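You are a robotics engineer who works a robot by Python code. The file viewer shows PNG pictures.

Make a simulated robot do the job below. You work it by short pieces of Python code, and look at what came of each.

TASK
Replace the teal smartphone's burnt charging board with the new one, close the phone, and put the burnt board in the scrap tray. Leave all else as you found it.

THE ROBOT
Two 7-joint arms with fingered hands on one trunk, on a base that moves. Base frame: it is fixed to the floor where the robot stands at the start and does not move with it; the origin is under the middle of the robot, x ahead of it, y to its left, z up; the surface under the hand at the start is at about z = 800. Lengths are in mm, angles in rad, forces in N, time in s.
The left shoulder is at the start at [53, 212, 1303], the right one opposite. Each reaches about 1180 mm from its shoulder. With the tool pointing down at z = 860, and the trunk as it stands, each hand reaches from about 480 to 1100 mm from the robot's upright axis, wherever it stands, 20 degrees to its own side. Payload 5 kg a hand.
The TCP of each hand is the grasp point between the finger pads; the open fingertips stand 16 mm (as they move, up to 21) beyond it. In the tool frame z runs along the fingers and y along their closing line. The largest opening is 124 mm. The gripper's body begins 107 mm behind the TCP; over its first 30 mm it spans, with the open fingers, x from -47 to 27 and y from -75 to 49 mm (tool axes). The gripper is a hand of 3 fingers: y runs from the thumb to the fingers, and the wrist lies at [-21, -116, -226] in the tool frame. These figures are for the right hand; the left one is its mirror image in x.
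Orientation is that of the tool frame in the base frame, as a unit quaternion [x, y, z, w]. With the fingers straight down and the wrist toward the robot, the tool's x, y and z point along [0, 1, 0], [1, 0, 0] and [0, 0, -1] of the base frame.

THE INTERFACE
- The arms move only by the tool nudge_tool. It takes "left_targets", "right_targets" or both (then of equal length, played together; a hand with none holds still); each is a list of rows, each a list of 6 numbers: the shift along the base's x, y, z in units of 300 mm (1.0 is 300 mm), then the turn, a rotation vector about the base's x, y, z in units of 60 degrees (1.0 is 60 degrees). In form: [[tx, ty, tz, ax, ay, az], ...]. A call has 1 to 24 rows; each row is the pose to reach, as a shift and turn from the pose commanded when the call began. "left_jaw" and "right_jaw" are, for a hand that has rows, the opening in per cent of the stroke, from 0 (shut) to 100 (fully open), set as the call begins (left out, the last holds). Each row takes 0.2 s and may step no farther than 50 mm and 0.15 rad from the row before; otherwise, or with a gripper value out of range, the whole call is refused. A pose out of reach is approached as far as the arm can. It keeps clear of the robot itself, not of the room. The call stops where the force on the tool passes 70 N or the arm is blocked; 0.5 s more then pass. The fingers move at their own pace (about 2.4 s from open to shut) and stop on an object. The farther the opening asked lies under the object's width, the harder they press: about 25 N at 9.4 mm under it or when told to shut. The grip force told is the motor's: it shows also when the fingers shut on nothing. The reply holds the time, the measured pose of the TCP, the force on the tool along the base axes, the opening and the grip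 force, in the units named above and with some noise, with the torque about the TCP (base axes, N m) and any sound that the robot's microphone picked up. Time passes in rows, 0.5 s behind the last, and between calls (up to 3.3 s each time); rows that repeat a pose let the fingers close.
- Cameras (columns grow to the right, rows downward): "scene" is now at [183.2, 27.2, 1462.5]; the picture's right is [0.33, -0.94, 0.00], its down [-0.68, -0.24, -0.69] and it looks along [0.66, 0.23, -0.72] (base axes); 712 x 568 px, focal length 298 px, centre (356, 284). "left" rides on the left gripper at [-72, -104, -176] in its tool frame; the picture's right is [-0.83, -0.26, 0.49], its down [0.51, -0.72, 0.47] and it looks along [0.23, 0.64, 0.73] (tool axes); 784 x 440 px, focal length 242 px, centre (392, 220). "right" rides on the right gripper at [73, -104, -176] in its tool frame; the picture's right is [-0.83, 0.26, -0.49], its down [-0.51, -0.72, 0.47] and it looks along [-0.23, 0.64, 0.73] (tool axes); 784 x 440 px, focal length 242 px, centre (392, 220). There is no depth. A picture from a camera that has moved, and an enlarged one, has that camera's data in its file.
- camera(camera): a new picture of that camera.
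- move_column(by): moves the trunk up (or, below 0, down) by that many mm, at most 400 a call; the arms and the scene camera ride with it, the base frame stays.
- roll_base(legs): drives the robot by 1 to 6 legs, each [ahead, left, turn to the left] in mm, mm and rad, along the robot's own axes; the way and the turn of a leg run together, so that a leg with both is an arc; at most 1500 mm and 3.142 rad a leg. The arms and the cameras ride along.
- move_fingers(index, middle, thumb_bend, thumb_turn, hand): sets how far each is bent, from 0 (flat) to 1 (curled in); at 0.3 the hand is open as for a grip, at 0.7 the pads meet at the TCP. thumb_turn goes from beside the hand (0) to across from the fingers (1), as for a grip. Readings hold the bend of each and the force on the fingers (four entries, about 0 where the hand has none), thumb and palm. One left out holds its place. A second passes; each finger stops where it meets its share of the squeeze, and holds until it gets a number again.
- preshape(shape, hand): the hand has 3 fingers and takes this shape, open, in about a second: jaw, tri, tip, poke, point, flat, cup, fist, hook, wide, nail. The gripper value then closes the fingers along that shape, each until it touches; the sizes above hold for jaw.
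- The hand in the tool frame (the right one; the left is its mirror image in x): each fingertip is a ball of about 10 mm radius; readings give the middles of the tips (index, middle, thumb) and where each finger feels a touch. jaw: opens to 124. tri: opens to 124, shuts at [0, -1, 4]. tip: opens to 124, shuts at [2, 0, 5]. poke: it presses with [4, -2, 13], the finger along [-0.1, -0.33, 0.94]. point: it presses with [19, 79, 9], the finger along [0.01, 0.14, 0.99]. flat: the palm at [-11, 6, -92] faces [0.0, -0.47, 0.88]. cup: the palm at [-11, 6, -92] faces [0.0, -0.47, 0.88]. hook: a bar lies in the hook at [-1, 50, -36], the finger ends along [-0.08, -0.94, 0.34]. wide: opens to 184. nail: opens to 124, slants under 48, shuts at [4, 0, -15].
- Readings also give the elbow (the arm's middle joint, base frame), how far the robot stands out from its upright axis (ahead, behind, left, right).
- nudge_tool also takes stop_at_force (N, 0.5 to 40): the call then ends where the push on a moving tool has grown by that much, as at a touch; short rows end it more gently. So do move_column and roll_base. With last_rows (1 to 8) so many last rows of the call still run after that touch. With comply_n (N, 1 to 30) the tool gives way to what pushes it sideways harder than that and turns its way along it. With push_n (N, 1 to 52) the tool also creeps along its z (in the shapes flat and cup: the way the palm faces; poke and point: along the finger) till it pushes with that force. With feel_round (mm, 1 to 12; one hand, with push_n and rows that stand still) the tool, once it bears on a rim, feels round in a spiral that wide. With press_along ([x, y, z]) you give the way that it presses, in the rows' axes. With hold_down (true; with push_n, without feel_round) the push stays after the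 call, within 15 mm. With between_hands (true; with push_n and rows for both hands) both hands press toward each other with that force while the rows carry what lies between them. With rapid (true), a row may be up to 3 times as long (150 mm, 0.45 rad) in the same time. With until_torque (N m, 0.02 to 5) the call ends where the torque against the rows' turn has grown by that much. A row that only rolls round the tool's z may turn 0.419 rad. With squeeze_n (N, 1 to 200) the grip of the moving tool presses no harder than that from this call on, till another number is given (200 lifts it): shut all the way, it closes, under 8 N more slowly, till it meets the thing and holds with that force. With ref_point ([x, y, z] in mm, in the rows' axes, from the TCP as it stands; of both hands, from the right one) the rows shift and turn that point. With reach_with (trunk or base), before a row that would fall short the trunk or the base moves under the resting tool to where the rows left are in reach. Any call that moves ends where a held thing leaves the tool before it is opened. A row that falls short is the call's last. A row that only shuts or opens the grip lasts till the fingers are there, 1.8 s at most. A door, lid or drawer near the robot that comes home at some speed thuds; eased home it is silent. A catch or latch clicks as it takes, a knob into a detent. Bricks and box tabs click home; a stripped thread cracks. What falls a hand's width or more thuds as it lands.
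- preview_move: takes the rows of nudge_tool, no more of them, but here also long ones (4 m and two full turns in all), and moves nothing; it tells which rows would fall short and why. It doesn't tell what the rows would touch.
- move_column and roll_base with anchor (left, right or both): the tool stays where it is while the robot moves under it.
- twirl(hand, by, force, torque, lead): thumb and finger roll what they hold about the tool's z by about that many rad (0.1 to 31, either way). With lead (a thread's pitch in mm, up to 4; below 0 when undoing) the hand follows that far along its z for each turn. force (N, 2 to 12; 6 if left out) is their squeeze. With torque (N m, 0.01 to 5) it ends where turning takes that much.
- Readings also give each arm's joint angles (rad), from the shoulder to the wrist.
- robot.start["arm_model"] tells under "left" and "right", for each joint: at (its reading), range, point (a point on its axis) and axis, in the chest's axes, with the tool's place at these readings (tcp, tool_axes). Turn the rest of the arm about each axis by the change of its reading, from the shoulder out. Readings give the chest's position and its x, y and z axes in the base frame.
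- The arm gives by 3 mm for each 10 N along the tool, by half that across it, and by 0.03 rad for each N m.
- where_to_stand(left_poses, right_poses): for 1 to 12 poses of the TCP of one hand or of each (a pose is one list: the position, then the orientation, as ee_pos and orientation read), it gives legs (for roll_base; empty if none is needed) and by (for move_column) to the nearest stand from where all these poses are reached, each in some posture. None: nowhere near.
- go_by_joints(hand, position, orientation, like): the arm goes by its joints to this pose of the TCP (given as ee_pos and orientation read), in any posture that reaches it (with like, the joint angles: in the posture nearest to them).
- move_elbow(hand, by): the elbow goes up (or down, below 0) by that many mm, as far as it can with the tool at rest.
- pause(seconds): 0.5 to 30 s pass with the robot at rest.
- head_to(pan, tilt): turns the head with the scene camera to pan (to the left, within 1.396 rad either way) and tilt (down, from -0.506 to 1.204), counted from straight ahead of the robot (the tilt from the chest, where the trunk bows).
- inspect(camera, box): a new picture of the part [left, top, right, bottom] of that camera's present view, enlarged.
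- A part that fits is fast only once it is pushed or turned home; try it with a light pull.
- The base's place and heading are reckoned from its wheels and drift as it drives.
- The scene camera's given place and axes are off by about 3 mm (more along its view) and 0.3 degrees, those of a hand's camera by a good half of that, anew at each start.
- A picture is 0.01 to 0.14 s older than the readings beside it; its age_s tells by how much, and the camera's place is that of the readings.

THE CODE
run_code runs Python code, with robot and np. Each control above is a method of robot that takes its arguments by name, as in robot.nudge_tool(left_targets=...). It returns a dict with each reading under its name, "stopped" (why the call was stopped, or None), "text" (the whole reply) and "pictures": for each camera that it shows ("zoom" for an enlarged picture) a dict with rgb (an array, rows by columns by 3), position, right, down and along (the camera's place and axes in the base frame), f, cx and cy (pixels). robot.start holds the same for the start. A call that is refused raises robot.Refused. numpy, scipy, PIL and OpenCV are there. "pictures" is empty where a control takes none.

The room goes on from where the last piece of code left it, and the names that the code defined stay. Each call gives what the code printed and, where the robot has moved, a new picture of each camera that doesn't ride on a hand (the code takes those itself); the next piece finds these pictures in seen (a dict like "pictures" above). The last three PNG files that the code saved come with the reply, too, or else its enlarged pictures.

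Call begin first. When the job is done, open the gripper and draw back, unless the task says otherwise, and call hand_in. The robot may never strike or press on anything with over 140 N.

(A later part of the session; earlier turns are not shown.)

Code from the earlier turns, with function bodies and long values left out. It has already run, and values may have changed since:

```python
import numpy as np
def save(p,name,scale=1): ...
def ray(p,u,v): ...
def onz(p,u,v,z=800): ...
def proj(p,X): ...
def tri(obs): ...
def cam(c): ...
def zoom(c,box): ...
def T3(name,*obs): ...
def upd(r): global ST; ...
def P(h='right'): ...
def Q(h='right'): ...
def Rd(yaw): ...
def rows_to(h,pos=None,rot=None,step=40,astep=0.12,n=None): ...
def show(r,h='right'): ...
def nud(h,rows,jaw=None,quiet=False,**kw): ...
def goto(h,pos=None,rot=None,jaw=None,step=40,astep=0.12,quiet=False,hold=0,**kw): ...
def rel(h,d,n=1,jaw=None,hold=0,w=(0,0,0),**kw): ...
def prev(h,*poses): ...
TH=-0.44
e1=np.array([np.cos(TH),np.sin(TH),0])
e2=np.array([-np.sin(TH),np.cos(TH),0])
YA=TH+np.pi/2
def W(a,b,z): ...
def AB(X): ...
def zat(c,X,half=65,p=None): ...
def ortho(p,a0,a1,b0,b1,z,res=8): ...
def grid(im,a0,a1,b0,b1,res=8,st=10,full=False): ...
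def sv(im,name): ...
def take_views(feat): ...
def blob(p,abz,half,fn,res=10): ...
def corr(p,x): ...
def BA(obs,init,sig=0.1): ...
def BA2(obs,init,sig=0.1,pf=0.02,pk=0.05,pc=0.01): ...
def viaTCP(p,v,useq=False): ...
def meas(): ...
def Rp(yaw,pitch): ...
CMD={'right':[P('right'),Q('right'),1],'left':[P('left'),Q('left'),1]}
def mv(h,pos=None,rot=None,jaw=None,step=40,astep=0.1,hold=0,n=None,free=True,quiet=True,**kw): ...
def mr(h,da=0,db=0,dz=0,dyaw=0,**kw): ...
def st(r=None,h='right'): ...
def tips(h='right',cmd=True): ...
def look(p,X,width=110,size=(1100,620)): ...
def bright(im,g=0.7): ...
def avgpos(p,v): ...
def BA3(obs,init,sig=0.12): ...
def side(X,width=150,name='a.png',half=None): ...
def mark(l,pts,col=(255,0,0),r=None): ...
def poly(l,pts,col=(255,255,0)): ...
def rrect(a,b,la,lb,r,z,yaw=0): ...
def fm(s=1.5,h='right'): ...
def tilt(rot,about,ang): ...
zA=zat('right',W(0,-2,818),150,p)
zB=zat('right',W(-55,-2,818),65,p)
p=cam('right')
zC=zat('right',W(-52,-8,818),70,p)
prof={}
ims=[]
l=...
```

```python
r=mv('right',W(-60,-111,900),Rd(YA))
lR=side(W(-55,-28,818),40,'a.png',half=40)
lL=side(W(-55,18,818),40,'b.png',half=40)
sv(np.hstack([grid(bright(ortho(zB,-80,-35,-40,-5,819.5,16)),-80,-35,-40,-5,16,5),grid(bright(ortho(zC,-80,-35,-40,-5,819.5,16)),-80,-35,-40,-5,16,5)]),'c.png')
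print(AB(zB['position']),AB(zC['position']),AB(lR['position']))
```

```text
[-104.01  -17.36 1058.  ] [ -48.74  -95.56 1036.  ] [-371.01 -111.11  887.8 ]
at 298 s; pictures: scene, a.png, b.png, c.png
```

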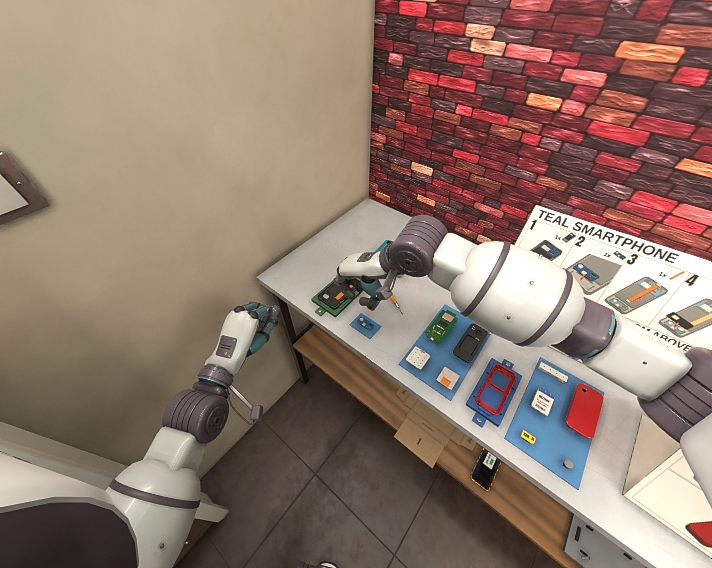

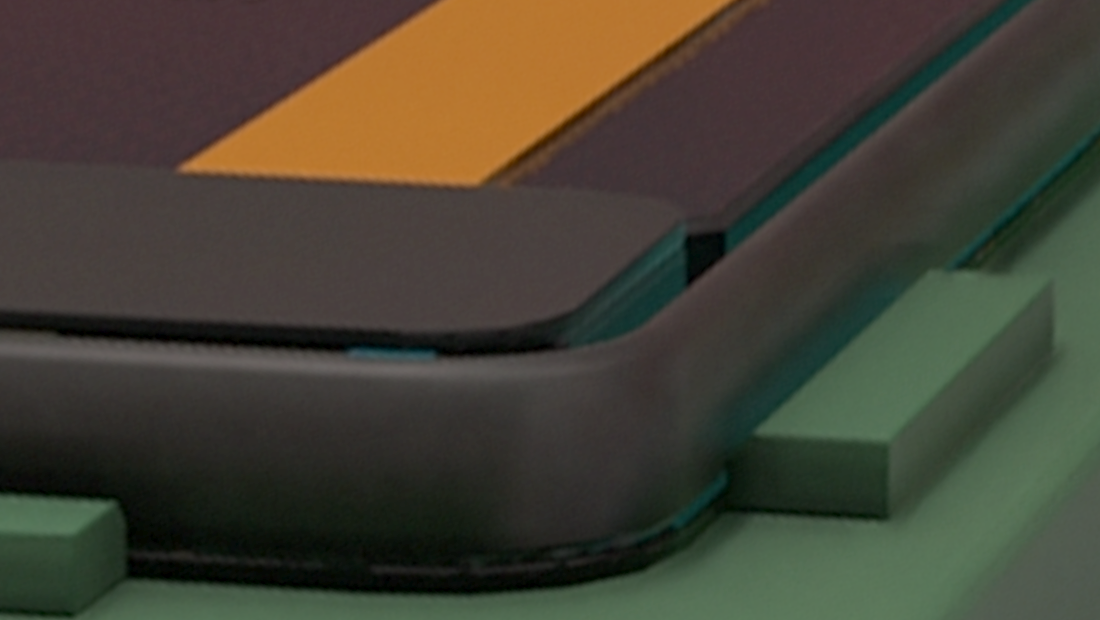

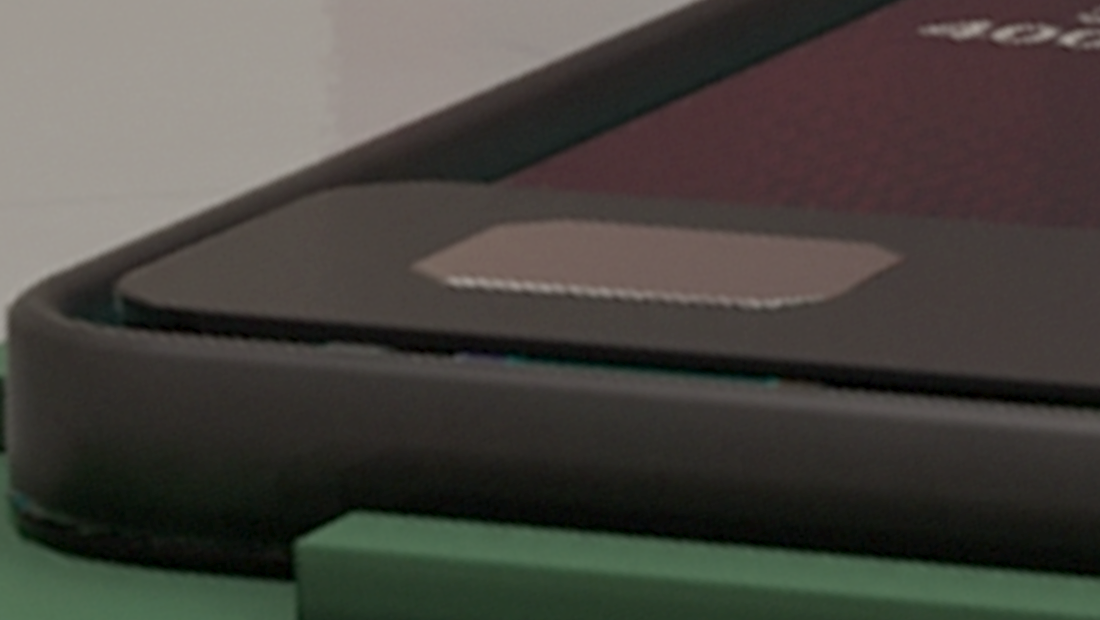

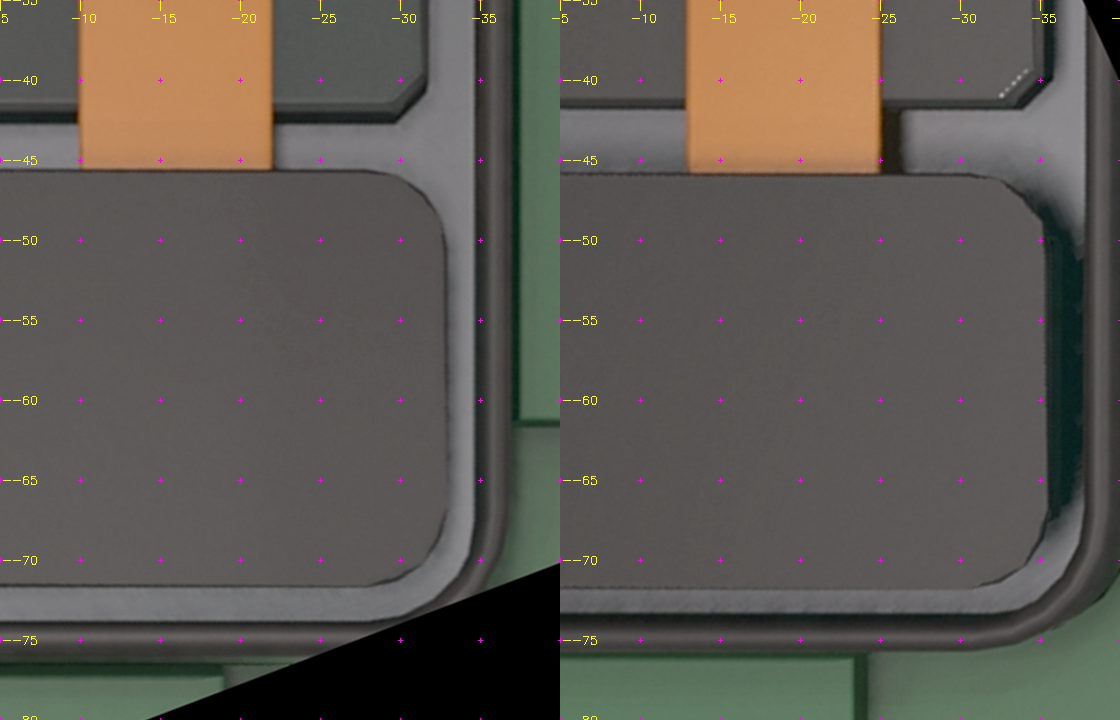

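```python
r=mv('right',W(-58,-6.7,880),Rd(TH),jaw=19,hold=3);print(AB(r['right_elbow']))
r=mv('right',W(-58,-6.7,845),Rd(TH));r=mv('right',W(-58,-6.7,830),Rd(TH));r=mv('right',W(-58,-6.7,821),Rd(TH),n=3,hold=2);st();print(AB(r['right_elbow']))
l=side(W(-58,-2,822),90,'a.png')
def rview(X,name='b.png',half=65,g=0.7,scale=1.5):
    z=zat('right',X,half)
    if name: save(dict(rgb=bright(z['rgb'],g)),name,scale)
    return z
z=rview(W(-58,0,820))
print([AB(t) for t in tips()])
```

```text
[-113.73 -454.53  999.1 ]
cmd [-58.    -6.66 820.9 ] meas [-58.04  -6.32 820.  ] F [0.13, 0.19, -0.42] T [0.0, -0.02, -0.02] w 22.3 g 0.1 ff [0.0, 0.0, 0.0, 0.1, 0.0, 0.0] tips [4.9, 20.2, -13.9] [2.9, -22.1, -16.6]
[-126.   -462.74  980.6 ]
[array([-37.8 ,  -1.75, 834.79]), array([-80.1 ,  -3.76, 837.51])]
at 304 s; pictures: scene, a.png, b.png
```

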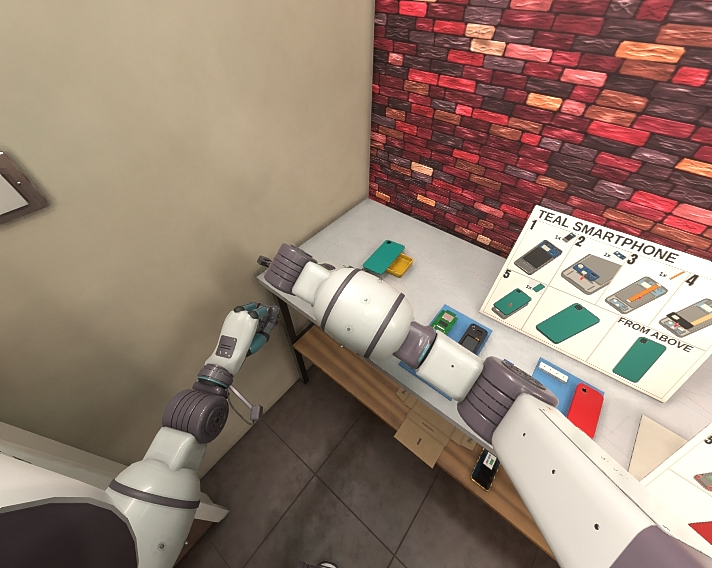

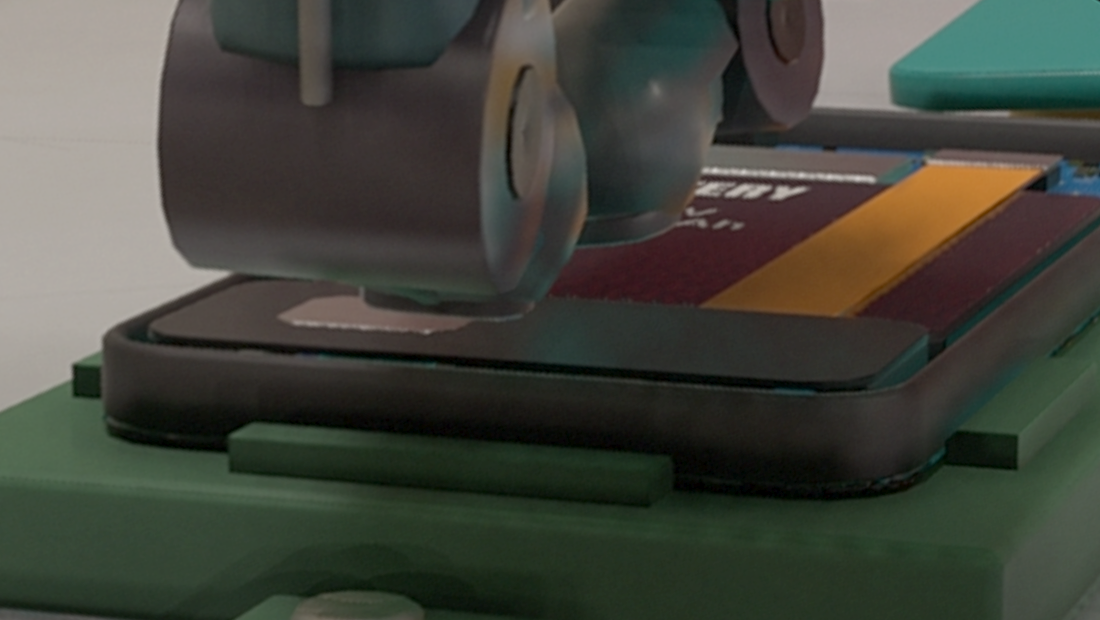

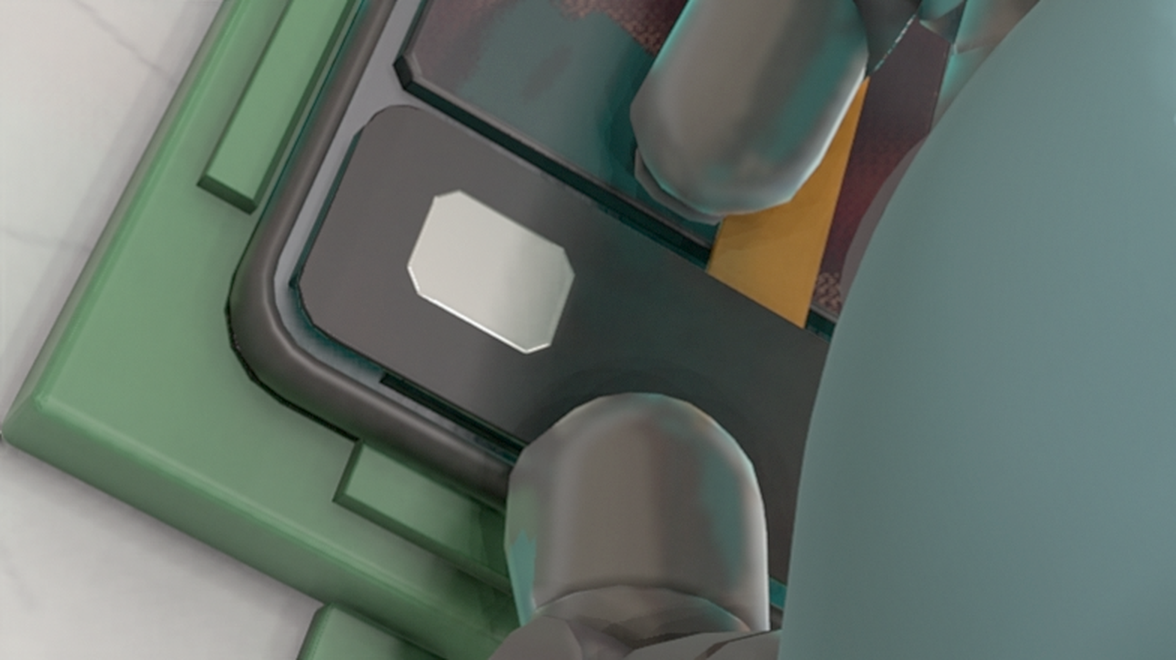

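```python
def down_until(f=0.8,step=0.5,nmax=16,both=False,h='right'):
    for i in range(nmax):
        r=mr(h,dz=-step,hold=1,free=False);ff=r[h+'_finger forces']
        print(round(AB(CMD[h][0])[2],2),ff[0],ff[4],r[h+'_wrist_force'])
        if (min(ff[0],ff[4]) if both else max(ff[0],ff[4]))>f or r['stopped']: break
    return r
r=mr('right',dz=-2.5,hold=1,free=False)
r=down_until(0.8);st()
l=side(W(-58,-2,822),90,'a.png');z=rview(W(-58,0,820))
sv(grid(bright(ortho(z,-82,-25,-30,38,820.3,13)),-82,-25,-30,38,13,5),'c.png')
```

```text
817.9 0.1 0.0 [-0.1, -0.5, 0.4]
817.4 0.0 0.1 [0.2, 0.1, 0.0]
816.9 0.0 0.1 [-0.6, -0.1, -0.2]
816.4 0.1 0.0 [-0.1, -0.2, -0.2]
815.9 0.0 0.1 [-0.4, -0.6, -0.6]
815.4 0.1 0.0 [0.0, 0.5, -0.1]
814.9 0.0 0.0 [-0.2, -0.3, 0.0]
   >> right_touch: [-, -, [-2.4, -14.4, -5.8]]
814.4 0.0 0.3 [-0.3, 0.1, 0.5]
   >> right_touch: [[8.6, 17.9, -4.8], -, [-1.6, -13.5, -6.2]]
813.9 0.3 2.1 [-0.4, -0.3, 2.5]
cmd [-58.    -6.66 813.9 ] meas [-58.1   -7.35 814.2 ] F [-0.4, -0.3, 2.5] T [-0.02, 0.01, 0.04] w 22.7 g 0.1 ff [0.3, 0.1, 0.0, 0.1, 2.1, 0.1] tips [4.9, 20.2, -13.9] [2.9, -22.1, -16.6]
at 310 s; pictures: scene, a.png, b.png, c.png
```

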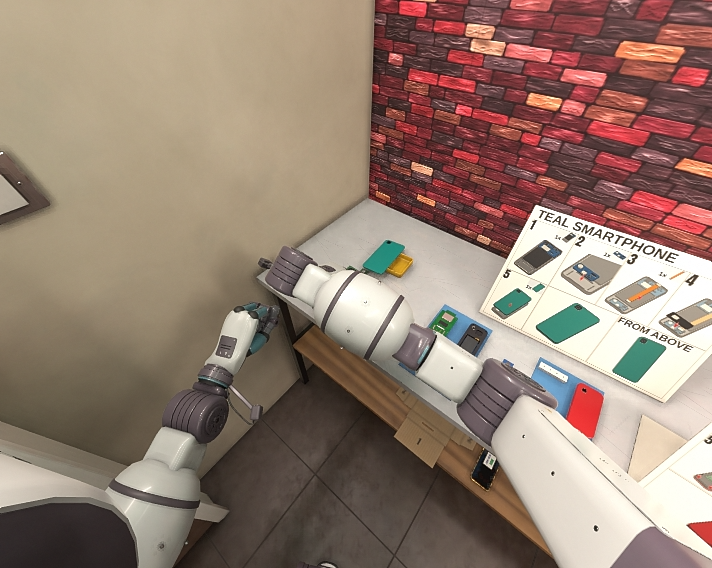

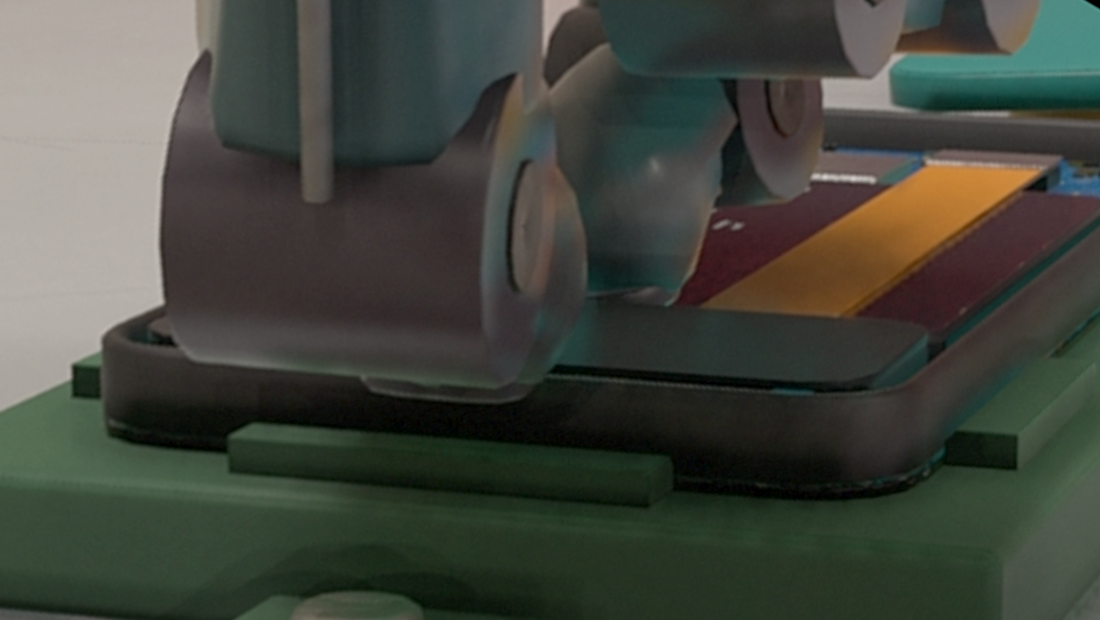

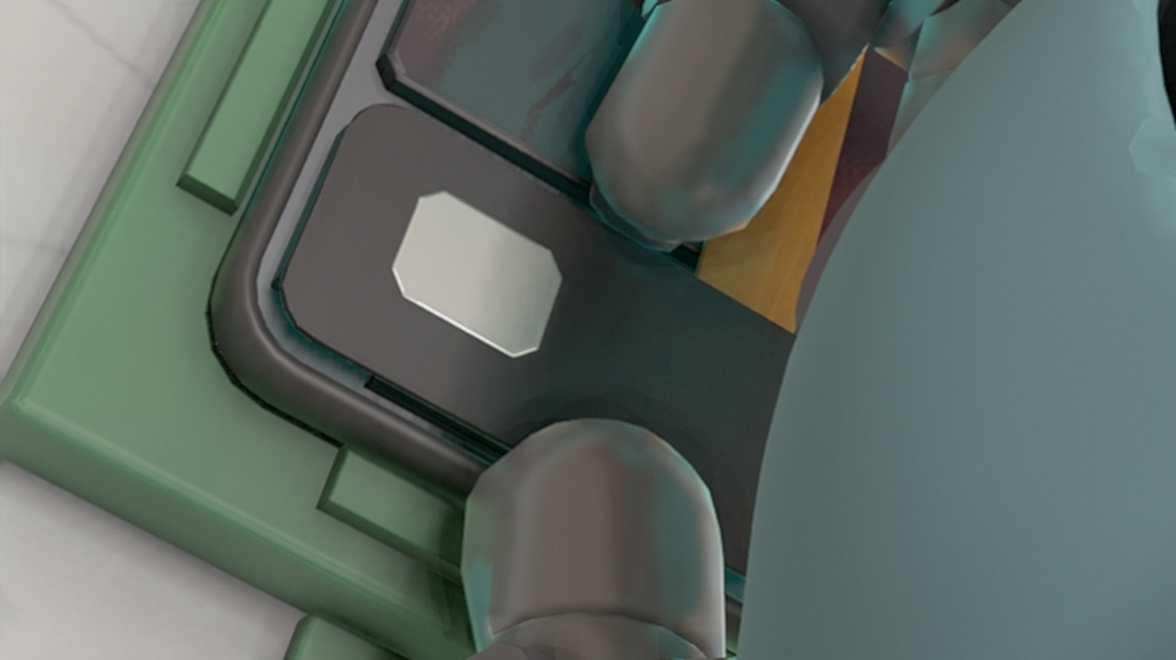

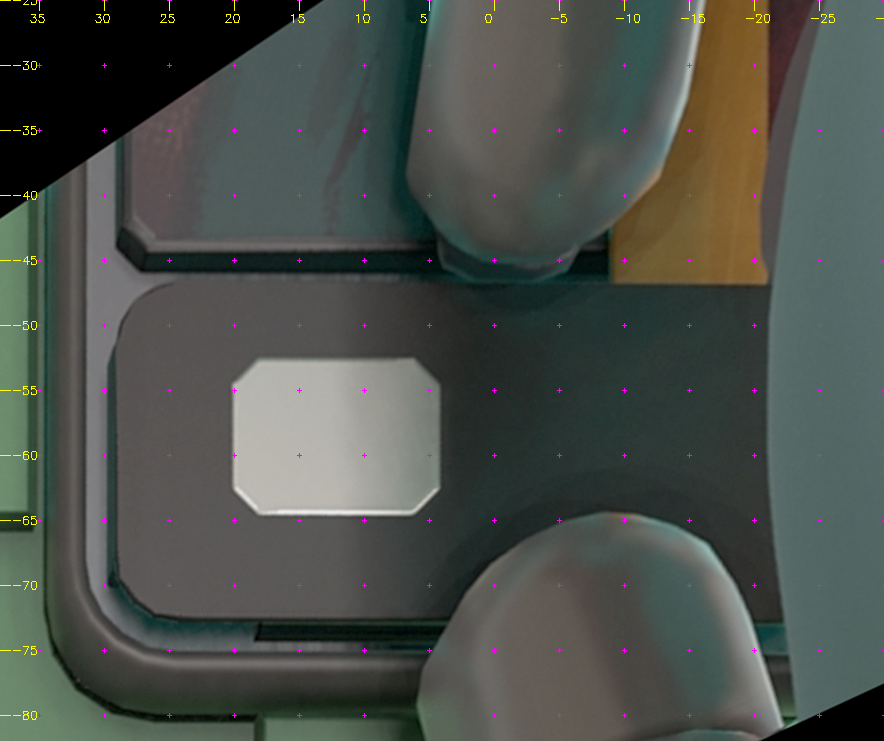

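```python
r=mr('right',dz=-0.6,hold=1,free=False);st()
r=mr('right',jaw=12,hold=6,free=False,squeeze_n=5);st()
l=side(W(-58,-2,822),90,'a.png');z=rview(W(-58,0,820))
```

```text
>> right_touch: [[9.1, 18.4, -5.4], -, [-3.1, -14.3, -5.4]]
cmd [-58.    -6.66 813.3 ] meas [-58.24  -7.3  814.2 ] F [0.5, -0.1, 3.8] T [0.0, 0.04, -0.03] w 23.9 g 0.0 ff [0.4, 0.0, 0.1, 0.0, 3.1, 0.0] tips [4.9, 20.2, -13.9] [2.9, -22.1, -16.6]
   >> right_touch: [[1.2, 14.1, -6.2], -, [-2.8, -13.3, -6.5]]
cmd [-58.    -6.66 813.3 ] meas [-57.8   -5.88 813.3 ] F [1.17, -0.42, 3.29] T [0.0, 0.02, -0.02] w 21.0 g 4.9 ff [5.1, 0.0, 0.0, 0.0, 4.1, 0.1] tips [4.5, 20.0, -15.6] [3.4, -21.0, -16.9]
at 312 s; pictures: scene, a.png, b.png
```

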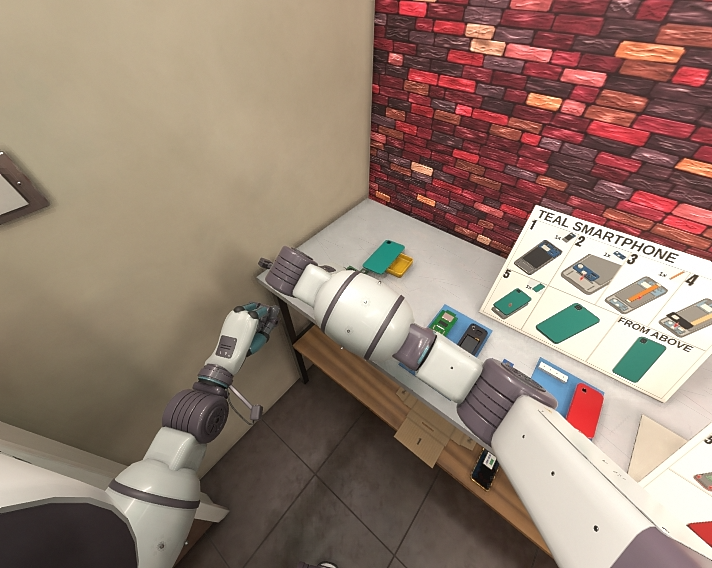

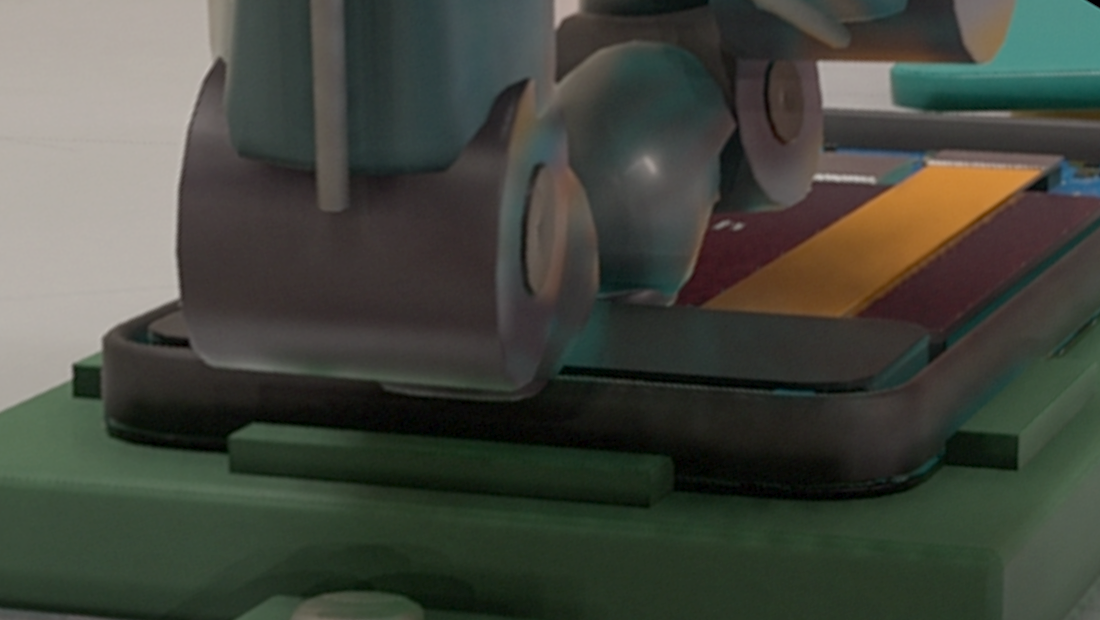

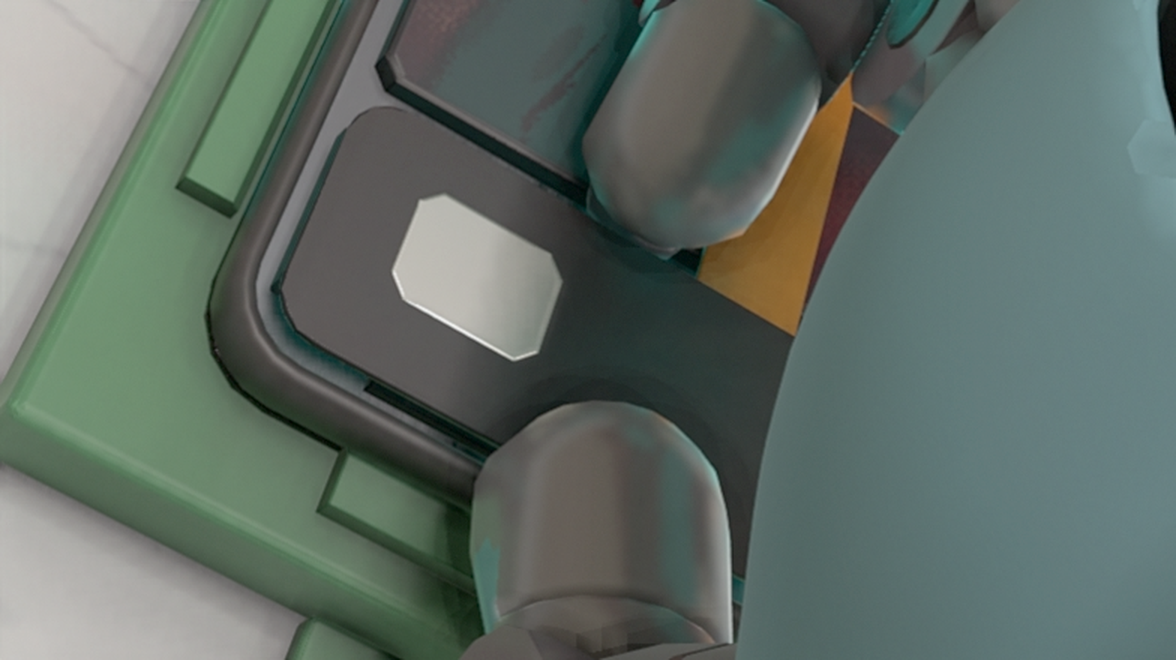

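```python
for i in range(5):
    r=mr('right',dz=0.8,hold=1,free=False);st()
    if r['stopped']: break
l=side(W(-58,-2,822),90,'a.png');z=rview(W(-58,0,820))
```

```text
>> right_touch: [[0.3, 14.4, -7.3], -, [-3.3, -12.7, -6.4]]
cmd [-58.    -6.66 814.1 ] meas [-57.67  -5.93 813.5 ] F [0.1, 0.2, 1.7] T [0.01, 0.03, 0.0] w 21.2 g 4.8 ff [3.3, 0.1, 0.1, 0.0, 3.4, 0.0] tips [4.5, 20.0, -15.6] [3.4, -21.0, -16.9]
   >> right_touch: [[-1.1, 12.5, -5.4], -, [-2.8, -12.9, -5.9]]
cmd [-58.    -6.66 814.9 ] meas [-56.99  -7.6  815.2 ] F [0.7, 0.5, -1.7] T [0.01, -0.02, 0.0] w 20.3 g 5.4 ff [2.8, 0.1, 0.0, 0.0, 2.6, 0.0] tips [4.5, 20.0, -15.6] [3.4, -21.0, -16.9]
   >> right_touch: [[-1.0, 12.7, -5.3], -, [-3.3, -13.2, -7.0]]
cmd [-58.    -6.66 815.7 ] meas [-57.12  -7.55 815.4 ] F [-1.3, 0.0, -1.5] T [0.0, 0.01, -0.06] w 20.2 g 5.0 ff [3.0, 0.1, 0.1, 0.0, 3.1, 0.0] tips [4.5, 20.0, -15.6] [3.4, -21.0, -16.9]
   >> right_touch: [[-0.8, 14.5, -6.4], -, [-3.0, -11.8, -5.9]]
cmd [-58.    -6.66 816.5 ] meas [-57.53  -7.63 814.7 ] F [1.5, -1.6, -1.6] T [0.02, -0.01, 0.01] w 20.5 g 5.1 ff [4.1, 0.0, 0.0, 0.1, 1.9, 0.1] tips [5.2, 21.1, -14.3] [3.2, -19.4, -16.8]
t 315.1 stop: stopped in row 2 (right hand): the held thing left the tool; the commanded pose is now the measured one | ee_pos=[760.9, 252.4, 815.2] orientation=[0.843, 0.537, -0.001, 0.0] wrist_force=[-0.4, 0.1, -0.7] ft_torque=[0.03, 0.01, 0.03] gripper_width=14.5 grasp_force=5.4 finger forces=[0.0, 0.0, 0.0, 0.0, 0.0, 0.0] fingertips=[[6.0, 14.9, -15.8], [-13.3, -3.6, -68.1], [3.2, -16.8, -16.9]]
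   >> right joints allow a turn about the tool's z of: [0.349, -4.363]
   >> stopped in row 2 (right hand): the held thing left the tool; the commanded pose is now the measured one
cmd [-57.26  -7.73 815.2 ] meas [-57.26  -7.73 815.2 ] F [-0.4, 0.1, -0.7] T [0.03, 0.01, 0.03] w 14.5 g 5.4 ff [0.0, 0.0, 0.0, 0.0, 0.0, 0.0] tips [6.0, 14.9, -15.8] [3.2, -16.8, -16.9]
at 315 s; pictures: scene, a.png, b.png
```

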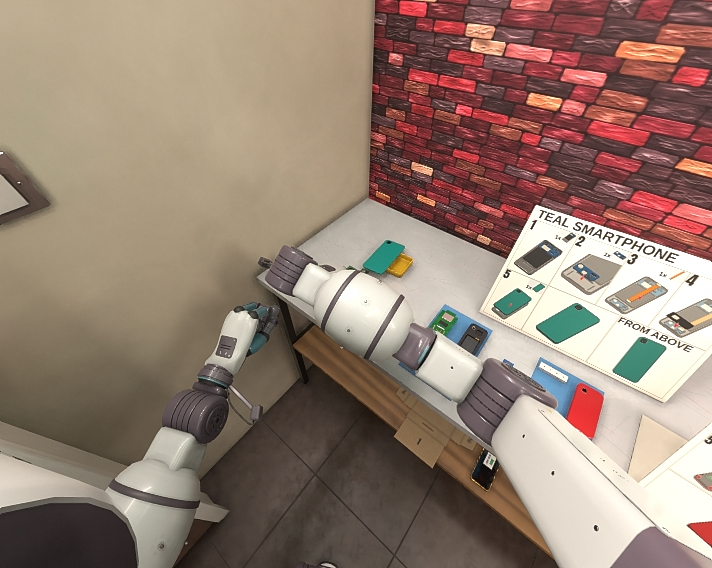

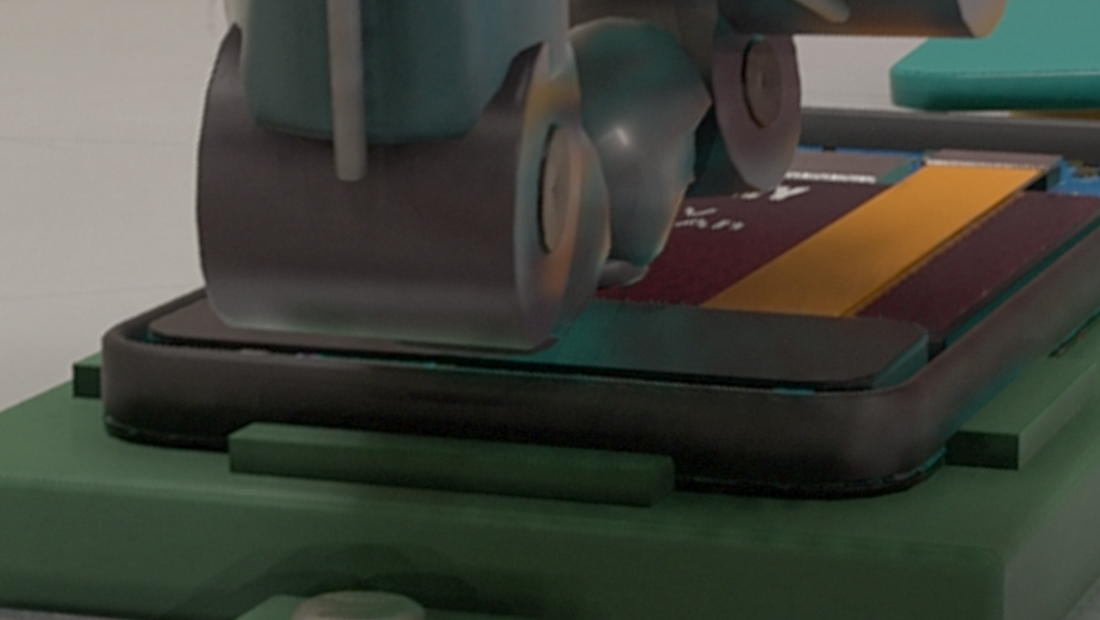

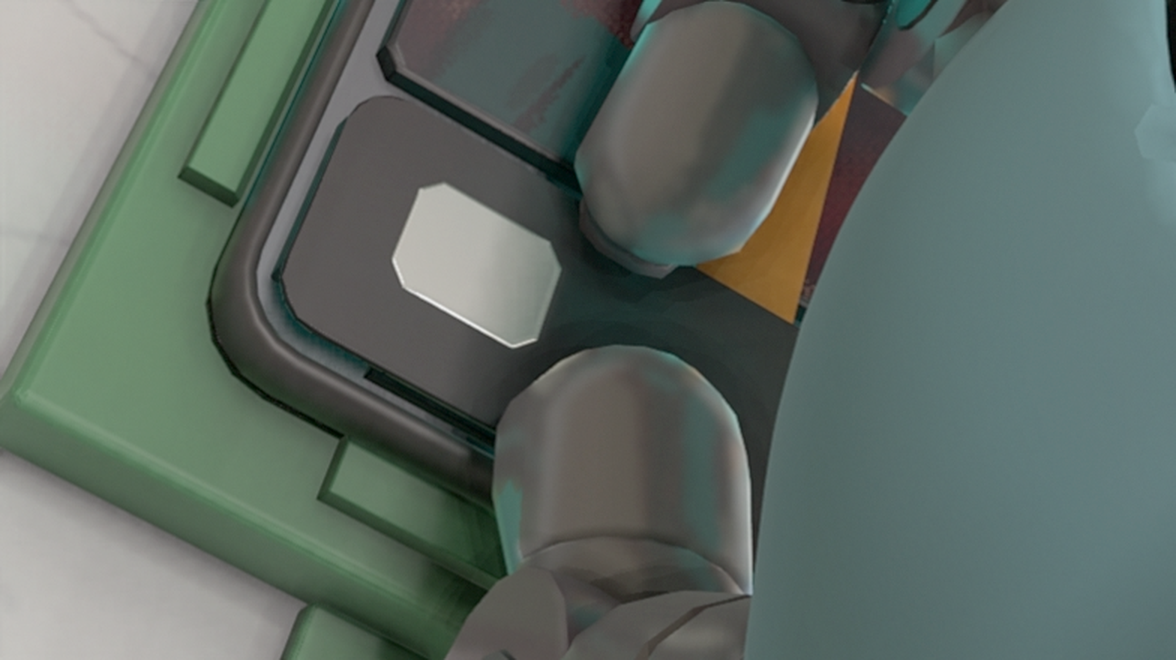

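```python
r=mr('right',dz=6,jaw=20,hold=5);st()
Rs=tilt(Rd(TH),e2,0.06)
r=mv('right',W(-58.2,-6.7,825),Rs);r=mv('right',W(-58.2,-6.7,821),Rs);r=mv('right',W(-58.2,-6.7,817.5),Rs,hold=1);st()
for i in range(14):
    r=mr('right',dz=-0.5,hold=1,free=False);ff=r['right_finger forces']
    if ff[4]>2.5 or ff[0]>4: break
st()
l=side(W(-58,-2,822),90,'a.png');z=rview(W(-58,0,820))
```

```text
cmd [-57.08  -5.76 821.9 ] meas [-57.08  -5.76 821.9 ] F [0.13, 0.05, 0.29] T [0.0, -0.02, 0.01] w 24.0 g 0.1 ff [0.0, 0.0, 0.1, 0.0, 0.0, 0.1] tips [5.5, 22.0, -13.5] [3.2, -23.0, -16.1]
cmd [-58.28  -6.83 817.67] meas [-58.5   -7.21 818.2 ] F [0.9, 0.3, -0.2] T [-0.02, -0.02, 0.0] w 23.7 g 0.1 ff [0.1, 0.1, 0.0, 0.1, 0.1, 0.0] tips [5.5, 22.0, -13.5] [3.2, -23.0, -16.1]
   >> right_touch: [[10.2, 17.9, -5.4], -, -]
   >> right_touch: [[9.6, 17.3, -5.5], -, -]
   >> right_touch: [[9.6, 18.1, -5.7], -, -]
   >> right_touch: [[9.3, 18.4, -4.7], -, -]
   >> right_touch: [[8.8, 18.0, -5.1], -, -]
cmd [-58.28  -6.83 813.17] meas [-58.22  -6.63 813.6 ] F [-0.4, -0.5, 5.1] T [-0.02, -0.1, 0.01] w 25.0 g 0.1 ff [4.2, 0.0, 0.1, 0.1, 0.1, 0.0] tips [3.9, 22.1, -14.4] [3.2, -23.0, -16.1]
at 323 s; pictures: scene, a.png, b.png
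```

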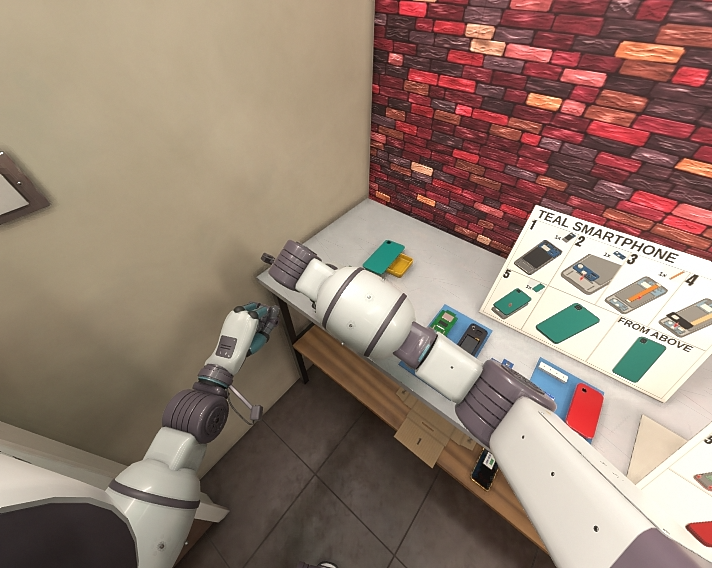

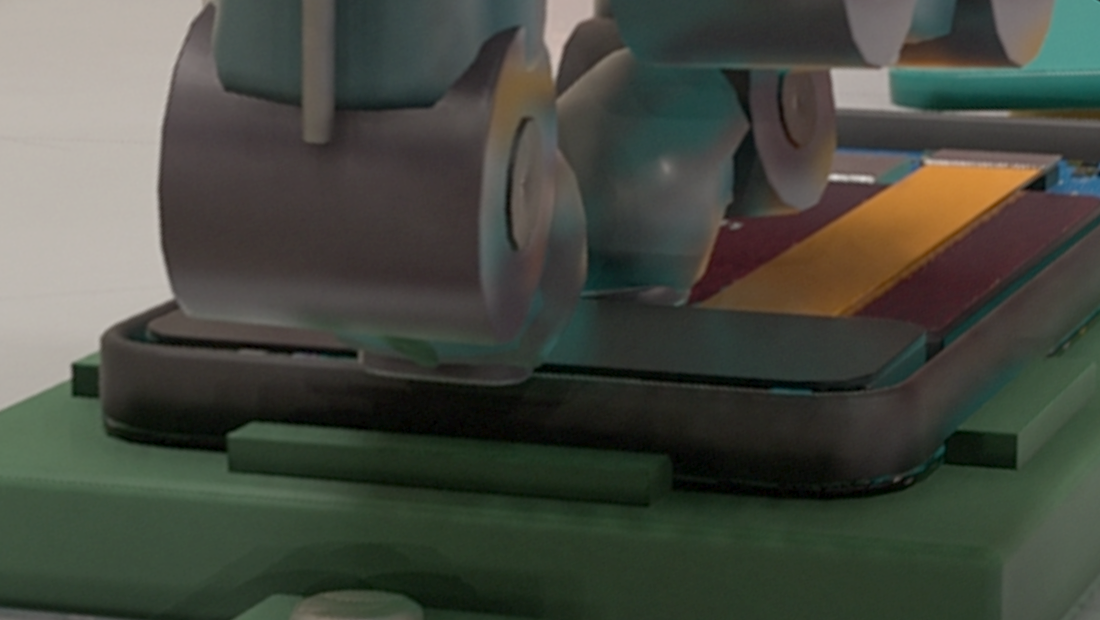

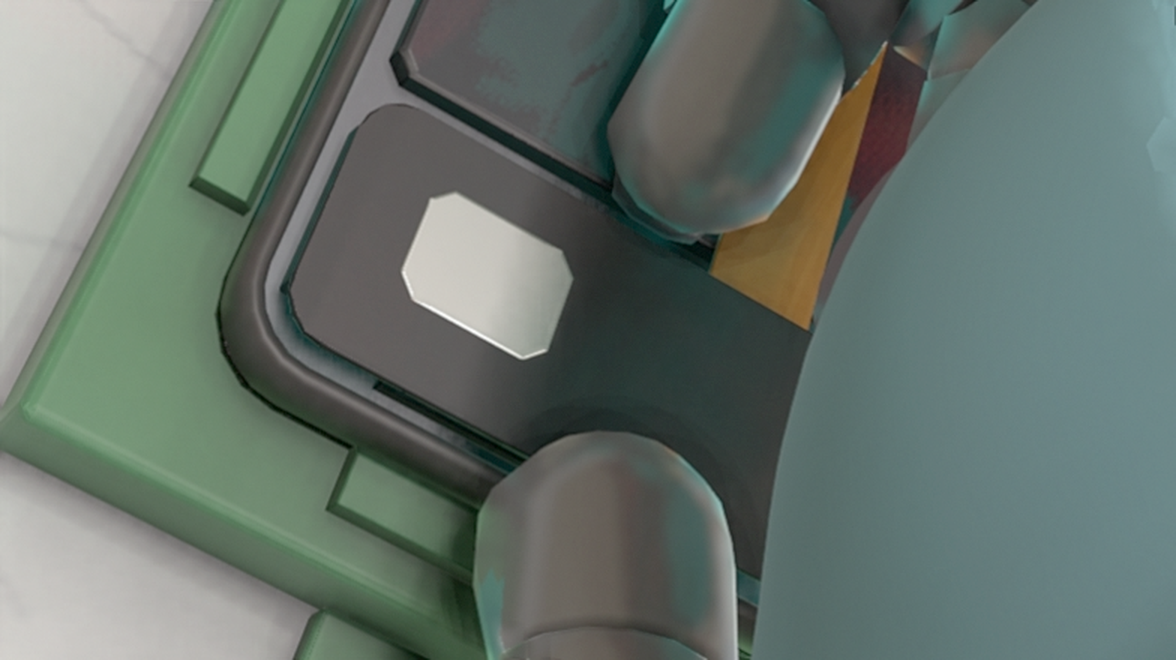

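```python
r=mr('right',dz=4)
Rs=tilt(tilt(Rd(TH),e2,0.06),e1,0.13)
r=mv('right',W(-58.2,-4.5,817.5),Rs,hold=1);st()
for i in range(14):
    r=mr('right',dz=-0.5,hold=1,free=False);ff=r['right_finger forces']
    if ff[4]>2.5 or ff[0]>4: break
st()
l=side(W(-58,-2,822),90,'a.png');z=rview(W(-58,0,820))
```

```text
cmd [-58.25  -4.8  817.6 ] meas [-58.48  -6.31 818.1 ] F [0.6, -0.1, -0.1] T [0.02, 0.0, 0.0] w 25.4 g 0.0 ff [0.1, 0.1, 0.0, 0.0, 0.0, 0.0] tips [3.9, 23.4, -14.0] [3.2, -23.0, -16.1]
   >> right_touch: [[2.4, 23.0, -5.3], -, -]
   >> right_touch: [[2.4, 23.6, -4.7], -, -]
   >> right_touch: [[2.9, 23.4, -6.0], -, [-2.1, -15.3, -6.1]]
   >> right_touch: [[3.5, 22.6, -5.3], -, [-2.5, -15.2, -6.8]]
   >> right_touch: [[4.0, 23.0, -5.1], -, [-1.9, -15.0, -6.5]]
   >> right_touch: [[2.0, 23.2, -6.3], -, [-2.0, -14.6, -5.5]]
cmd [-58.25  -4.8  811.6 ] meas [-57.95  -4.62 814.  ] F [1.8, -0.4, 5.8] T [-0.02, -0.05, 0.05] w 26.0 g 0.1 ff [4.7, 0.0, 0.0, 0.0, 1.0, 0.0] tips [5.4, 22.0, -15.5] [3.5, -22.5, -17.2]
at 331 s; pictures: scene, a.png, b.png
```

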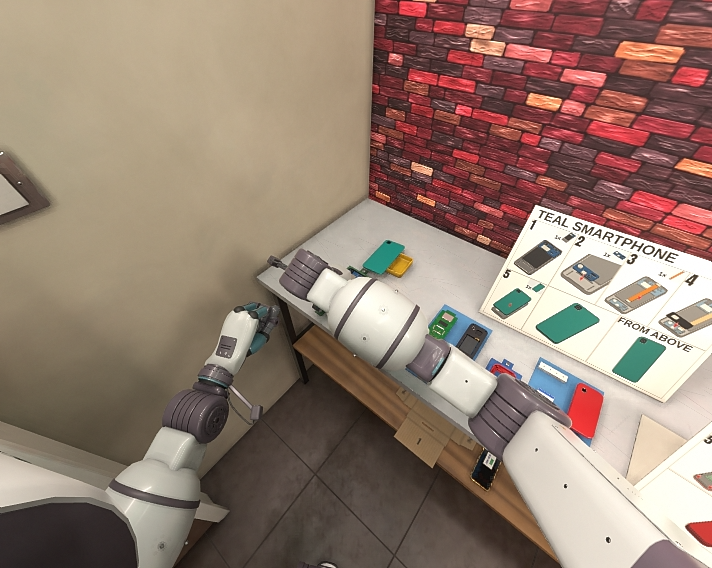

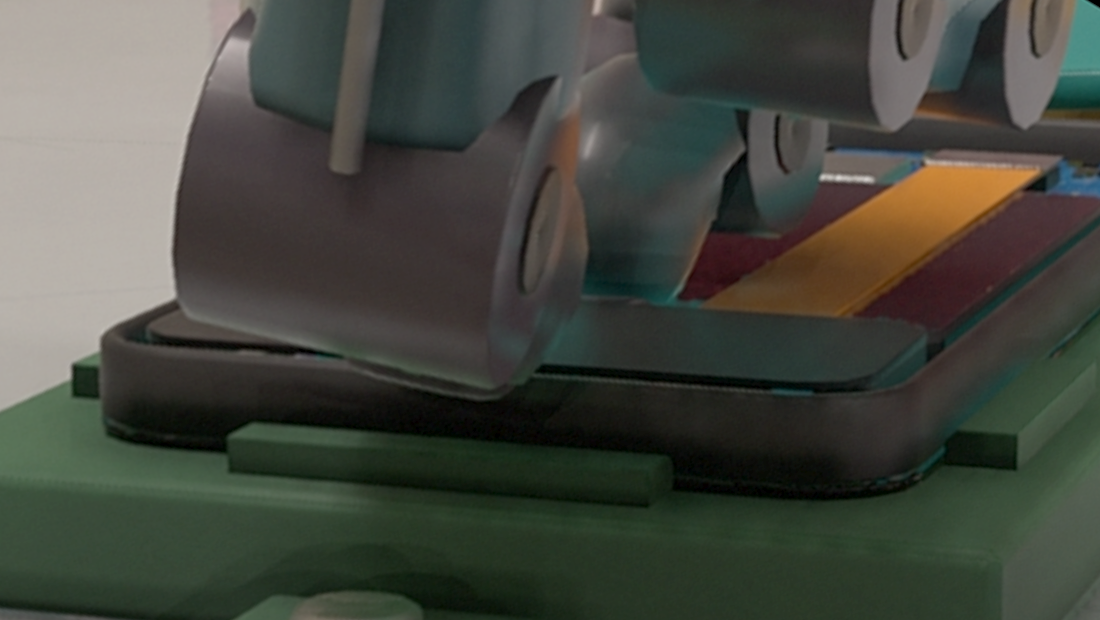

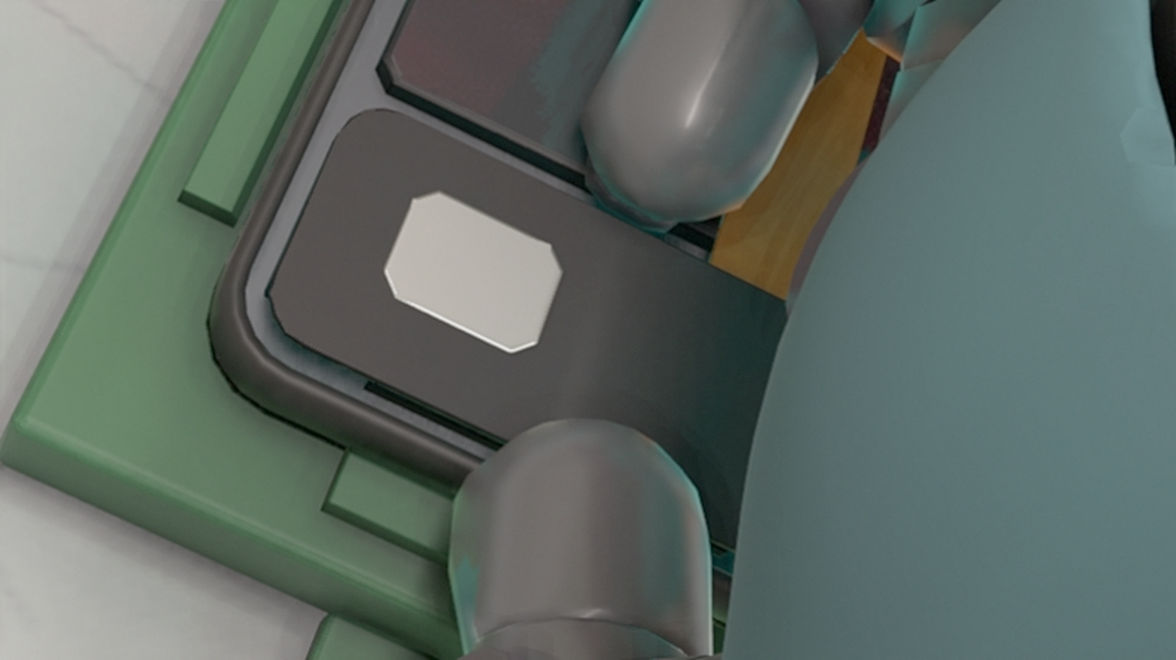

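```python
Rs=tilt(tilt(Rd(TH),e2,0.035),e1,0.13)
r=mv('right',CMD['right'][0]+[0,0,-0.3],Rs,n=2,hold=1,free=False);st()
r=mr('right',jaw=10,hold=6,free=False,squeeze_n=9);st()
l=side(W(-58,-2,822),90,'a.png');z=rview(W(-58,0,820))
```

```text
>> right_touch: [[3.9, 22.5, -4.9], -, -]
cmd [-58.25  -4.8  811.3 ] meas [-57.68  -4.5  814.3 ] F [-0.2, 0.5, 5.9] T [-0.06, -0.15, -0.05] w 24.2 g 0.0 ff [5.5, 0.1, 0.0, 0.0, 0.1, 0.0] tips [3.7, 21.4, -14.0] [3.3, -23.6, -16.9]
   >> right_touch: [[3.7, 13.4, -7.8], -, [-3.2, -16.4, -6.0]]
cmd [-58.25  -4.8  811.3 ] meas [-59.34  -4.73 812.8 ] F [-0.11, -0.1, 4.2] T [0.01, -0.07, -0.01] w 21.4 g 5.6 ff [6.5, 0.0, 0.0, 0.0, 5.2, 0.1] tips [5.0, 17.7, -14.9] [3.3, -24.1, -15.6]
at 333 s; pictures: scene, a.png, b.png
```

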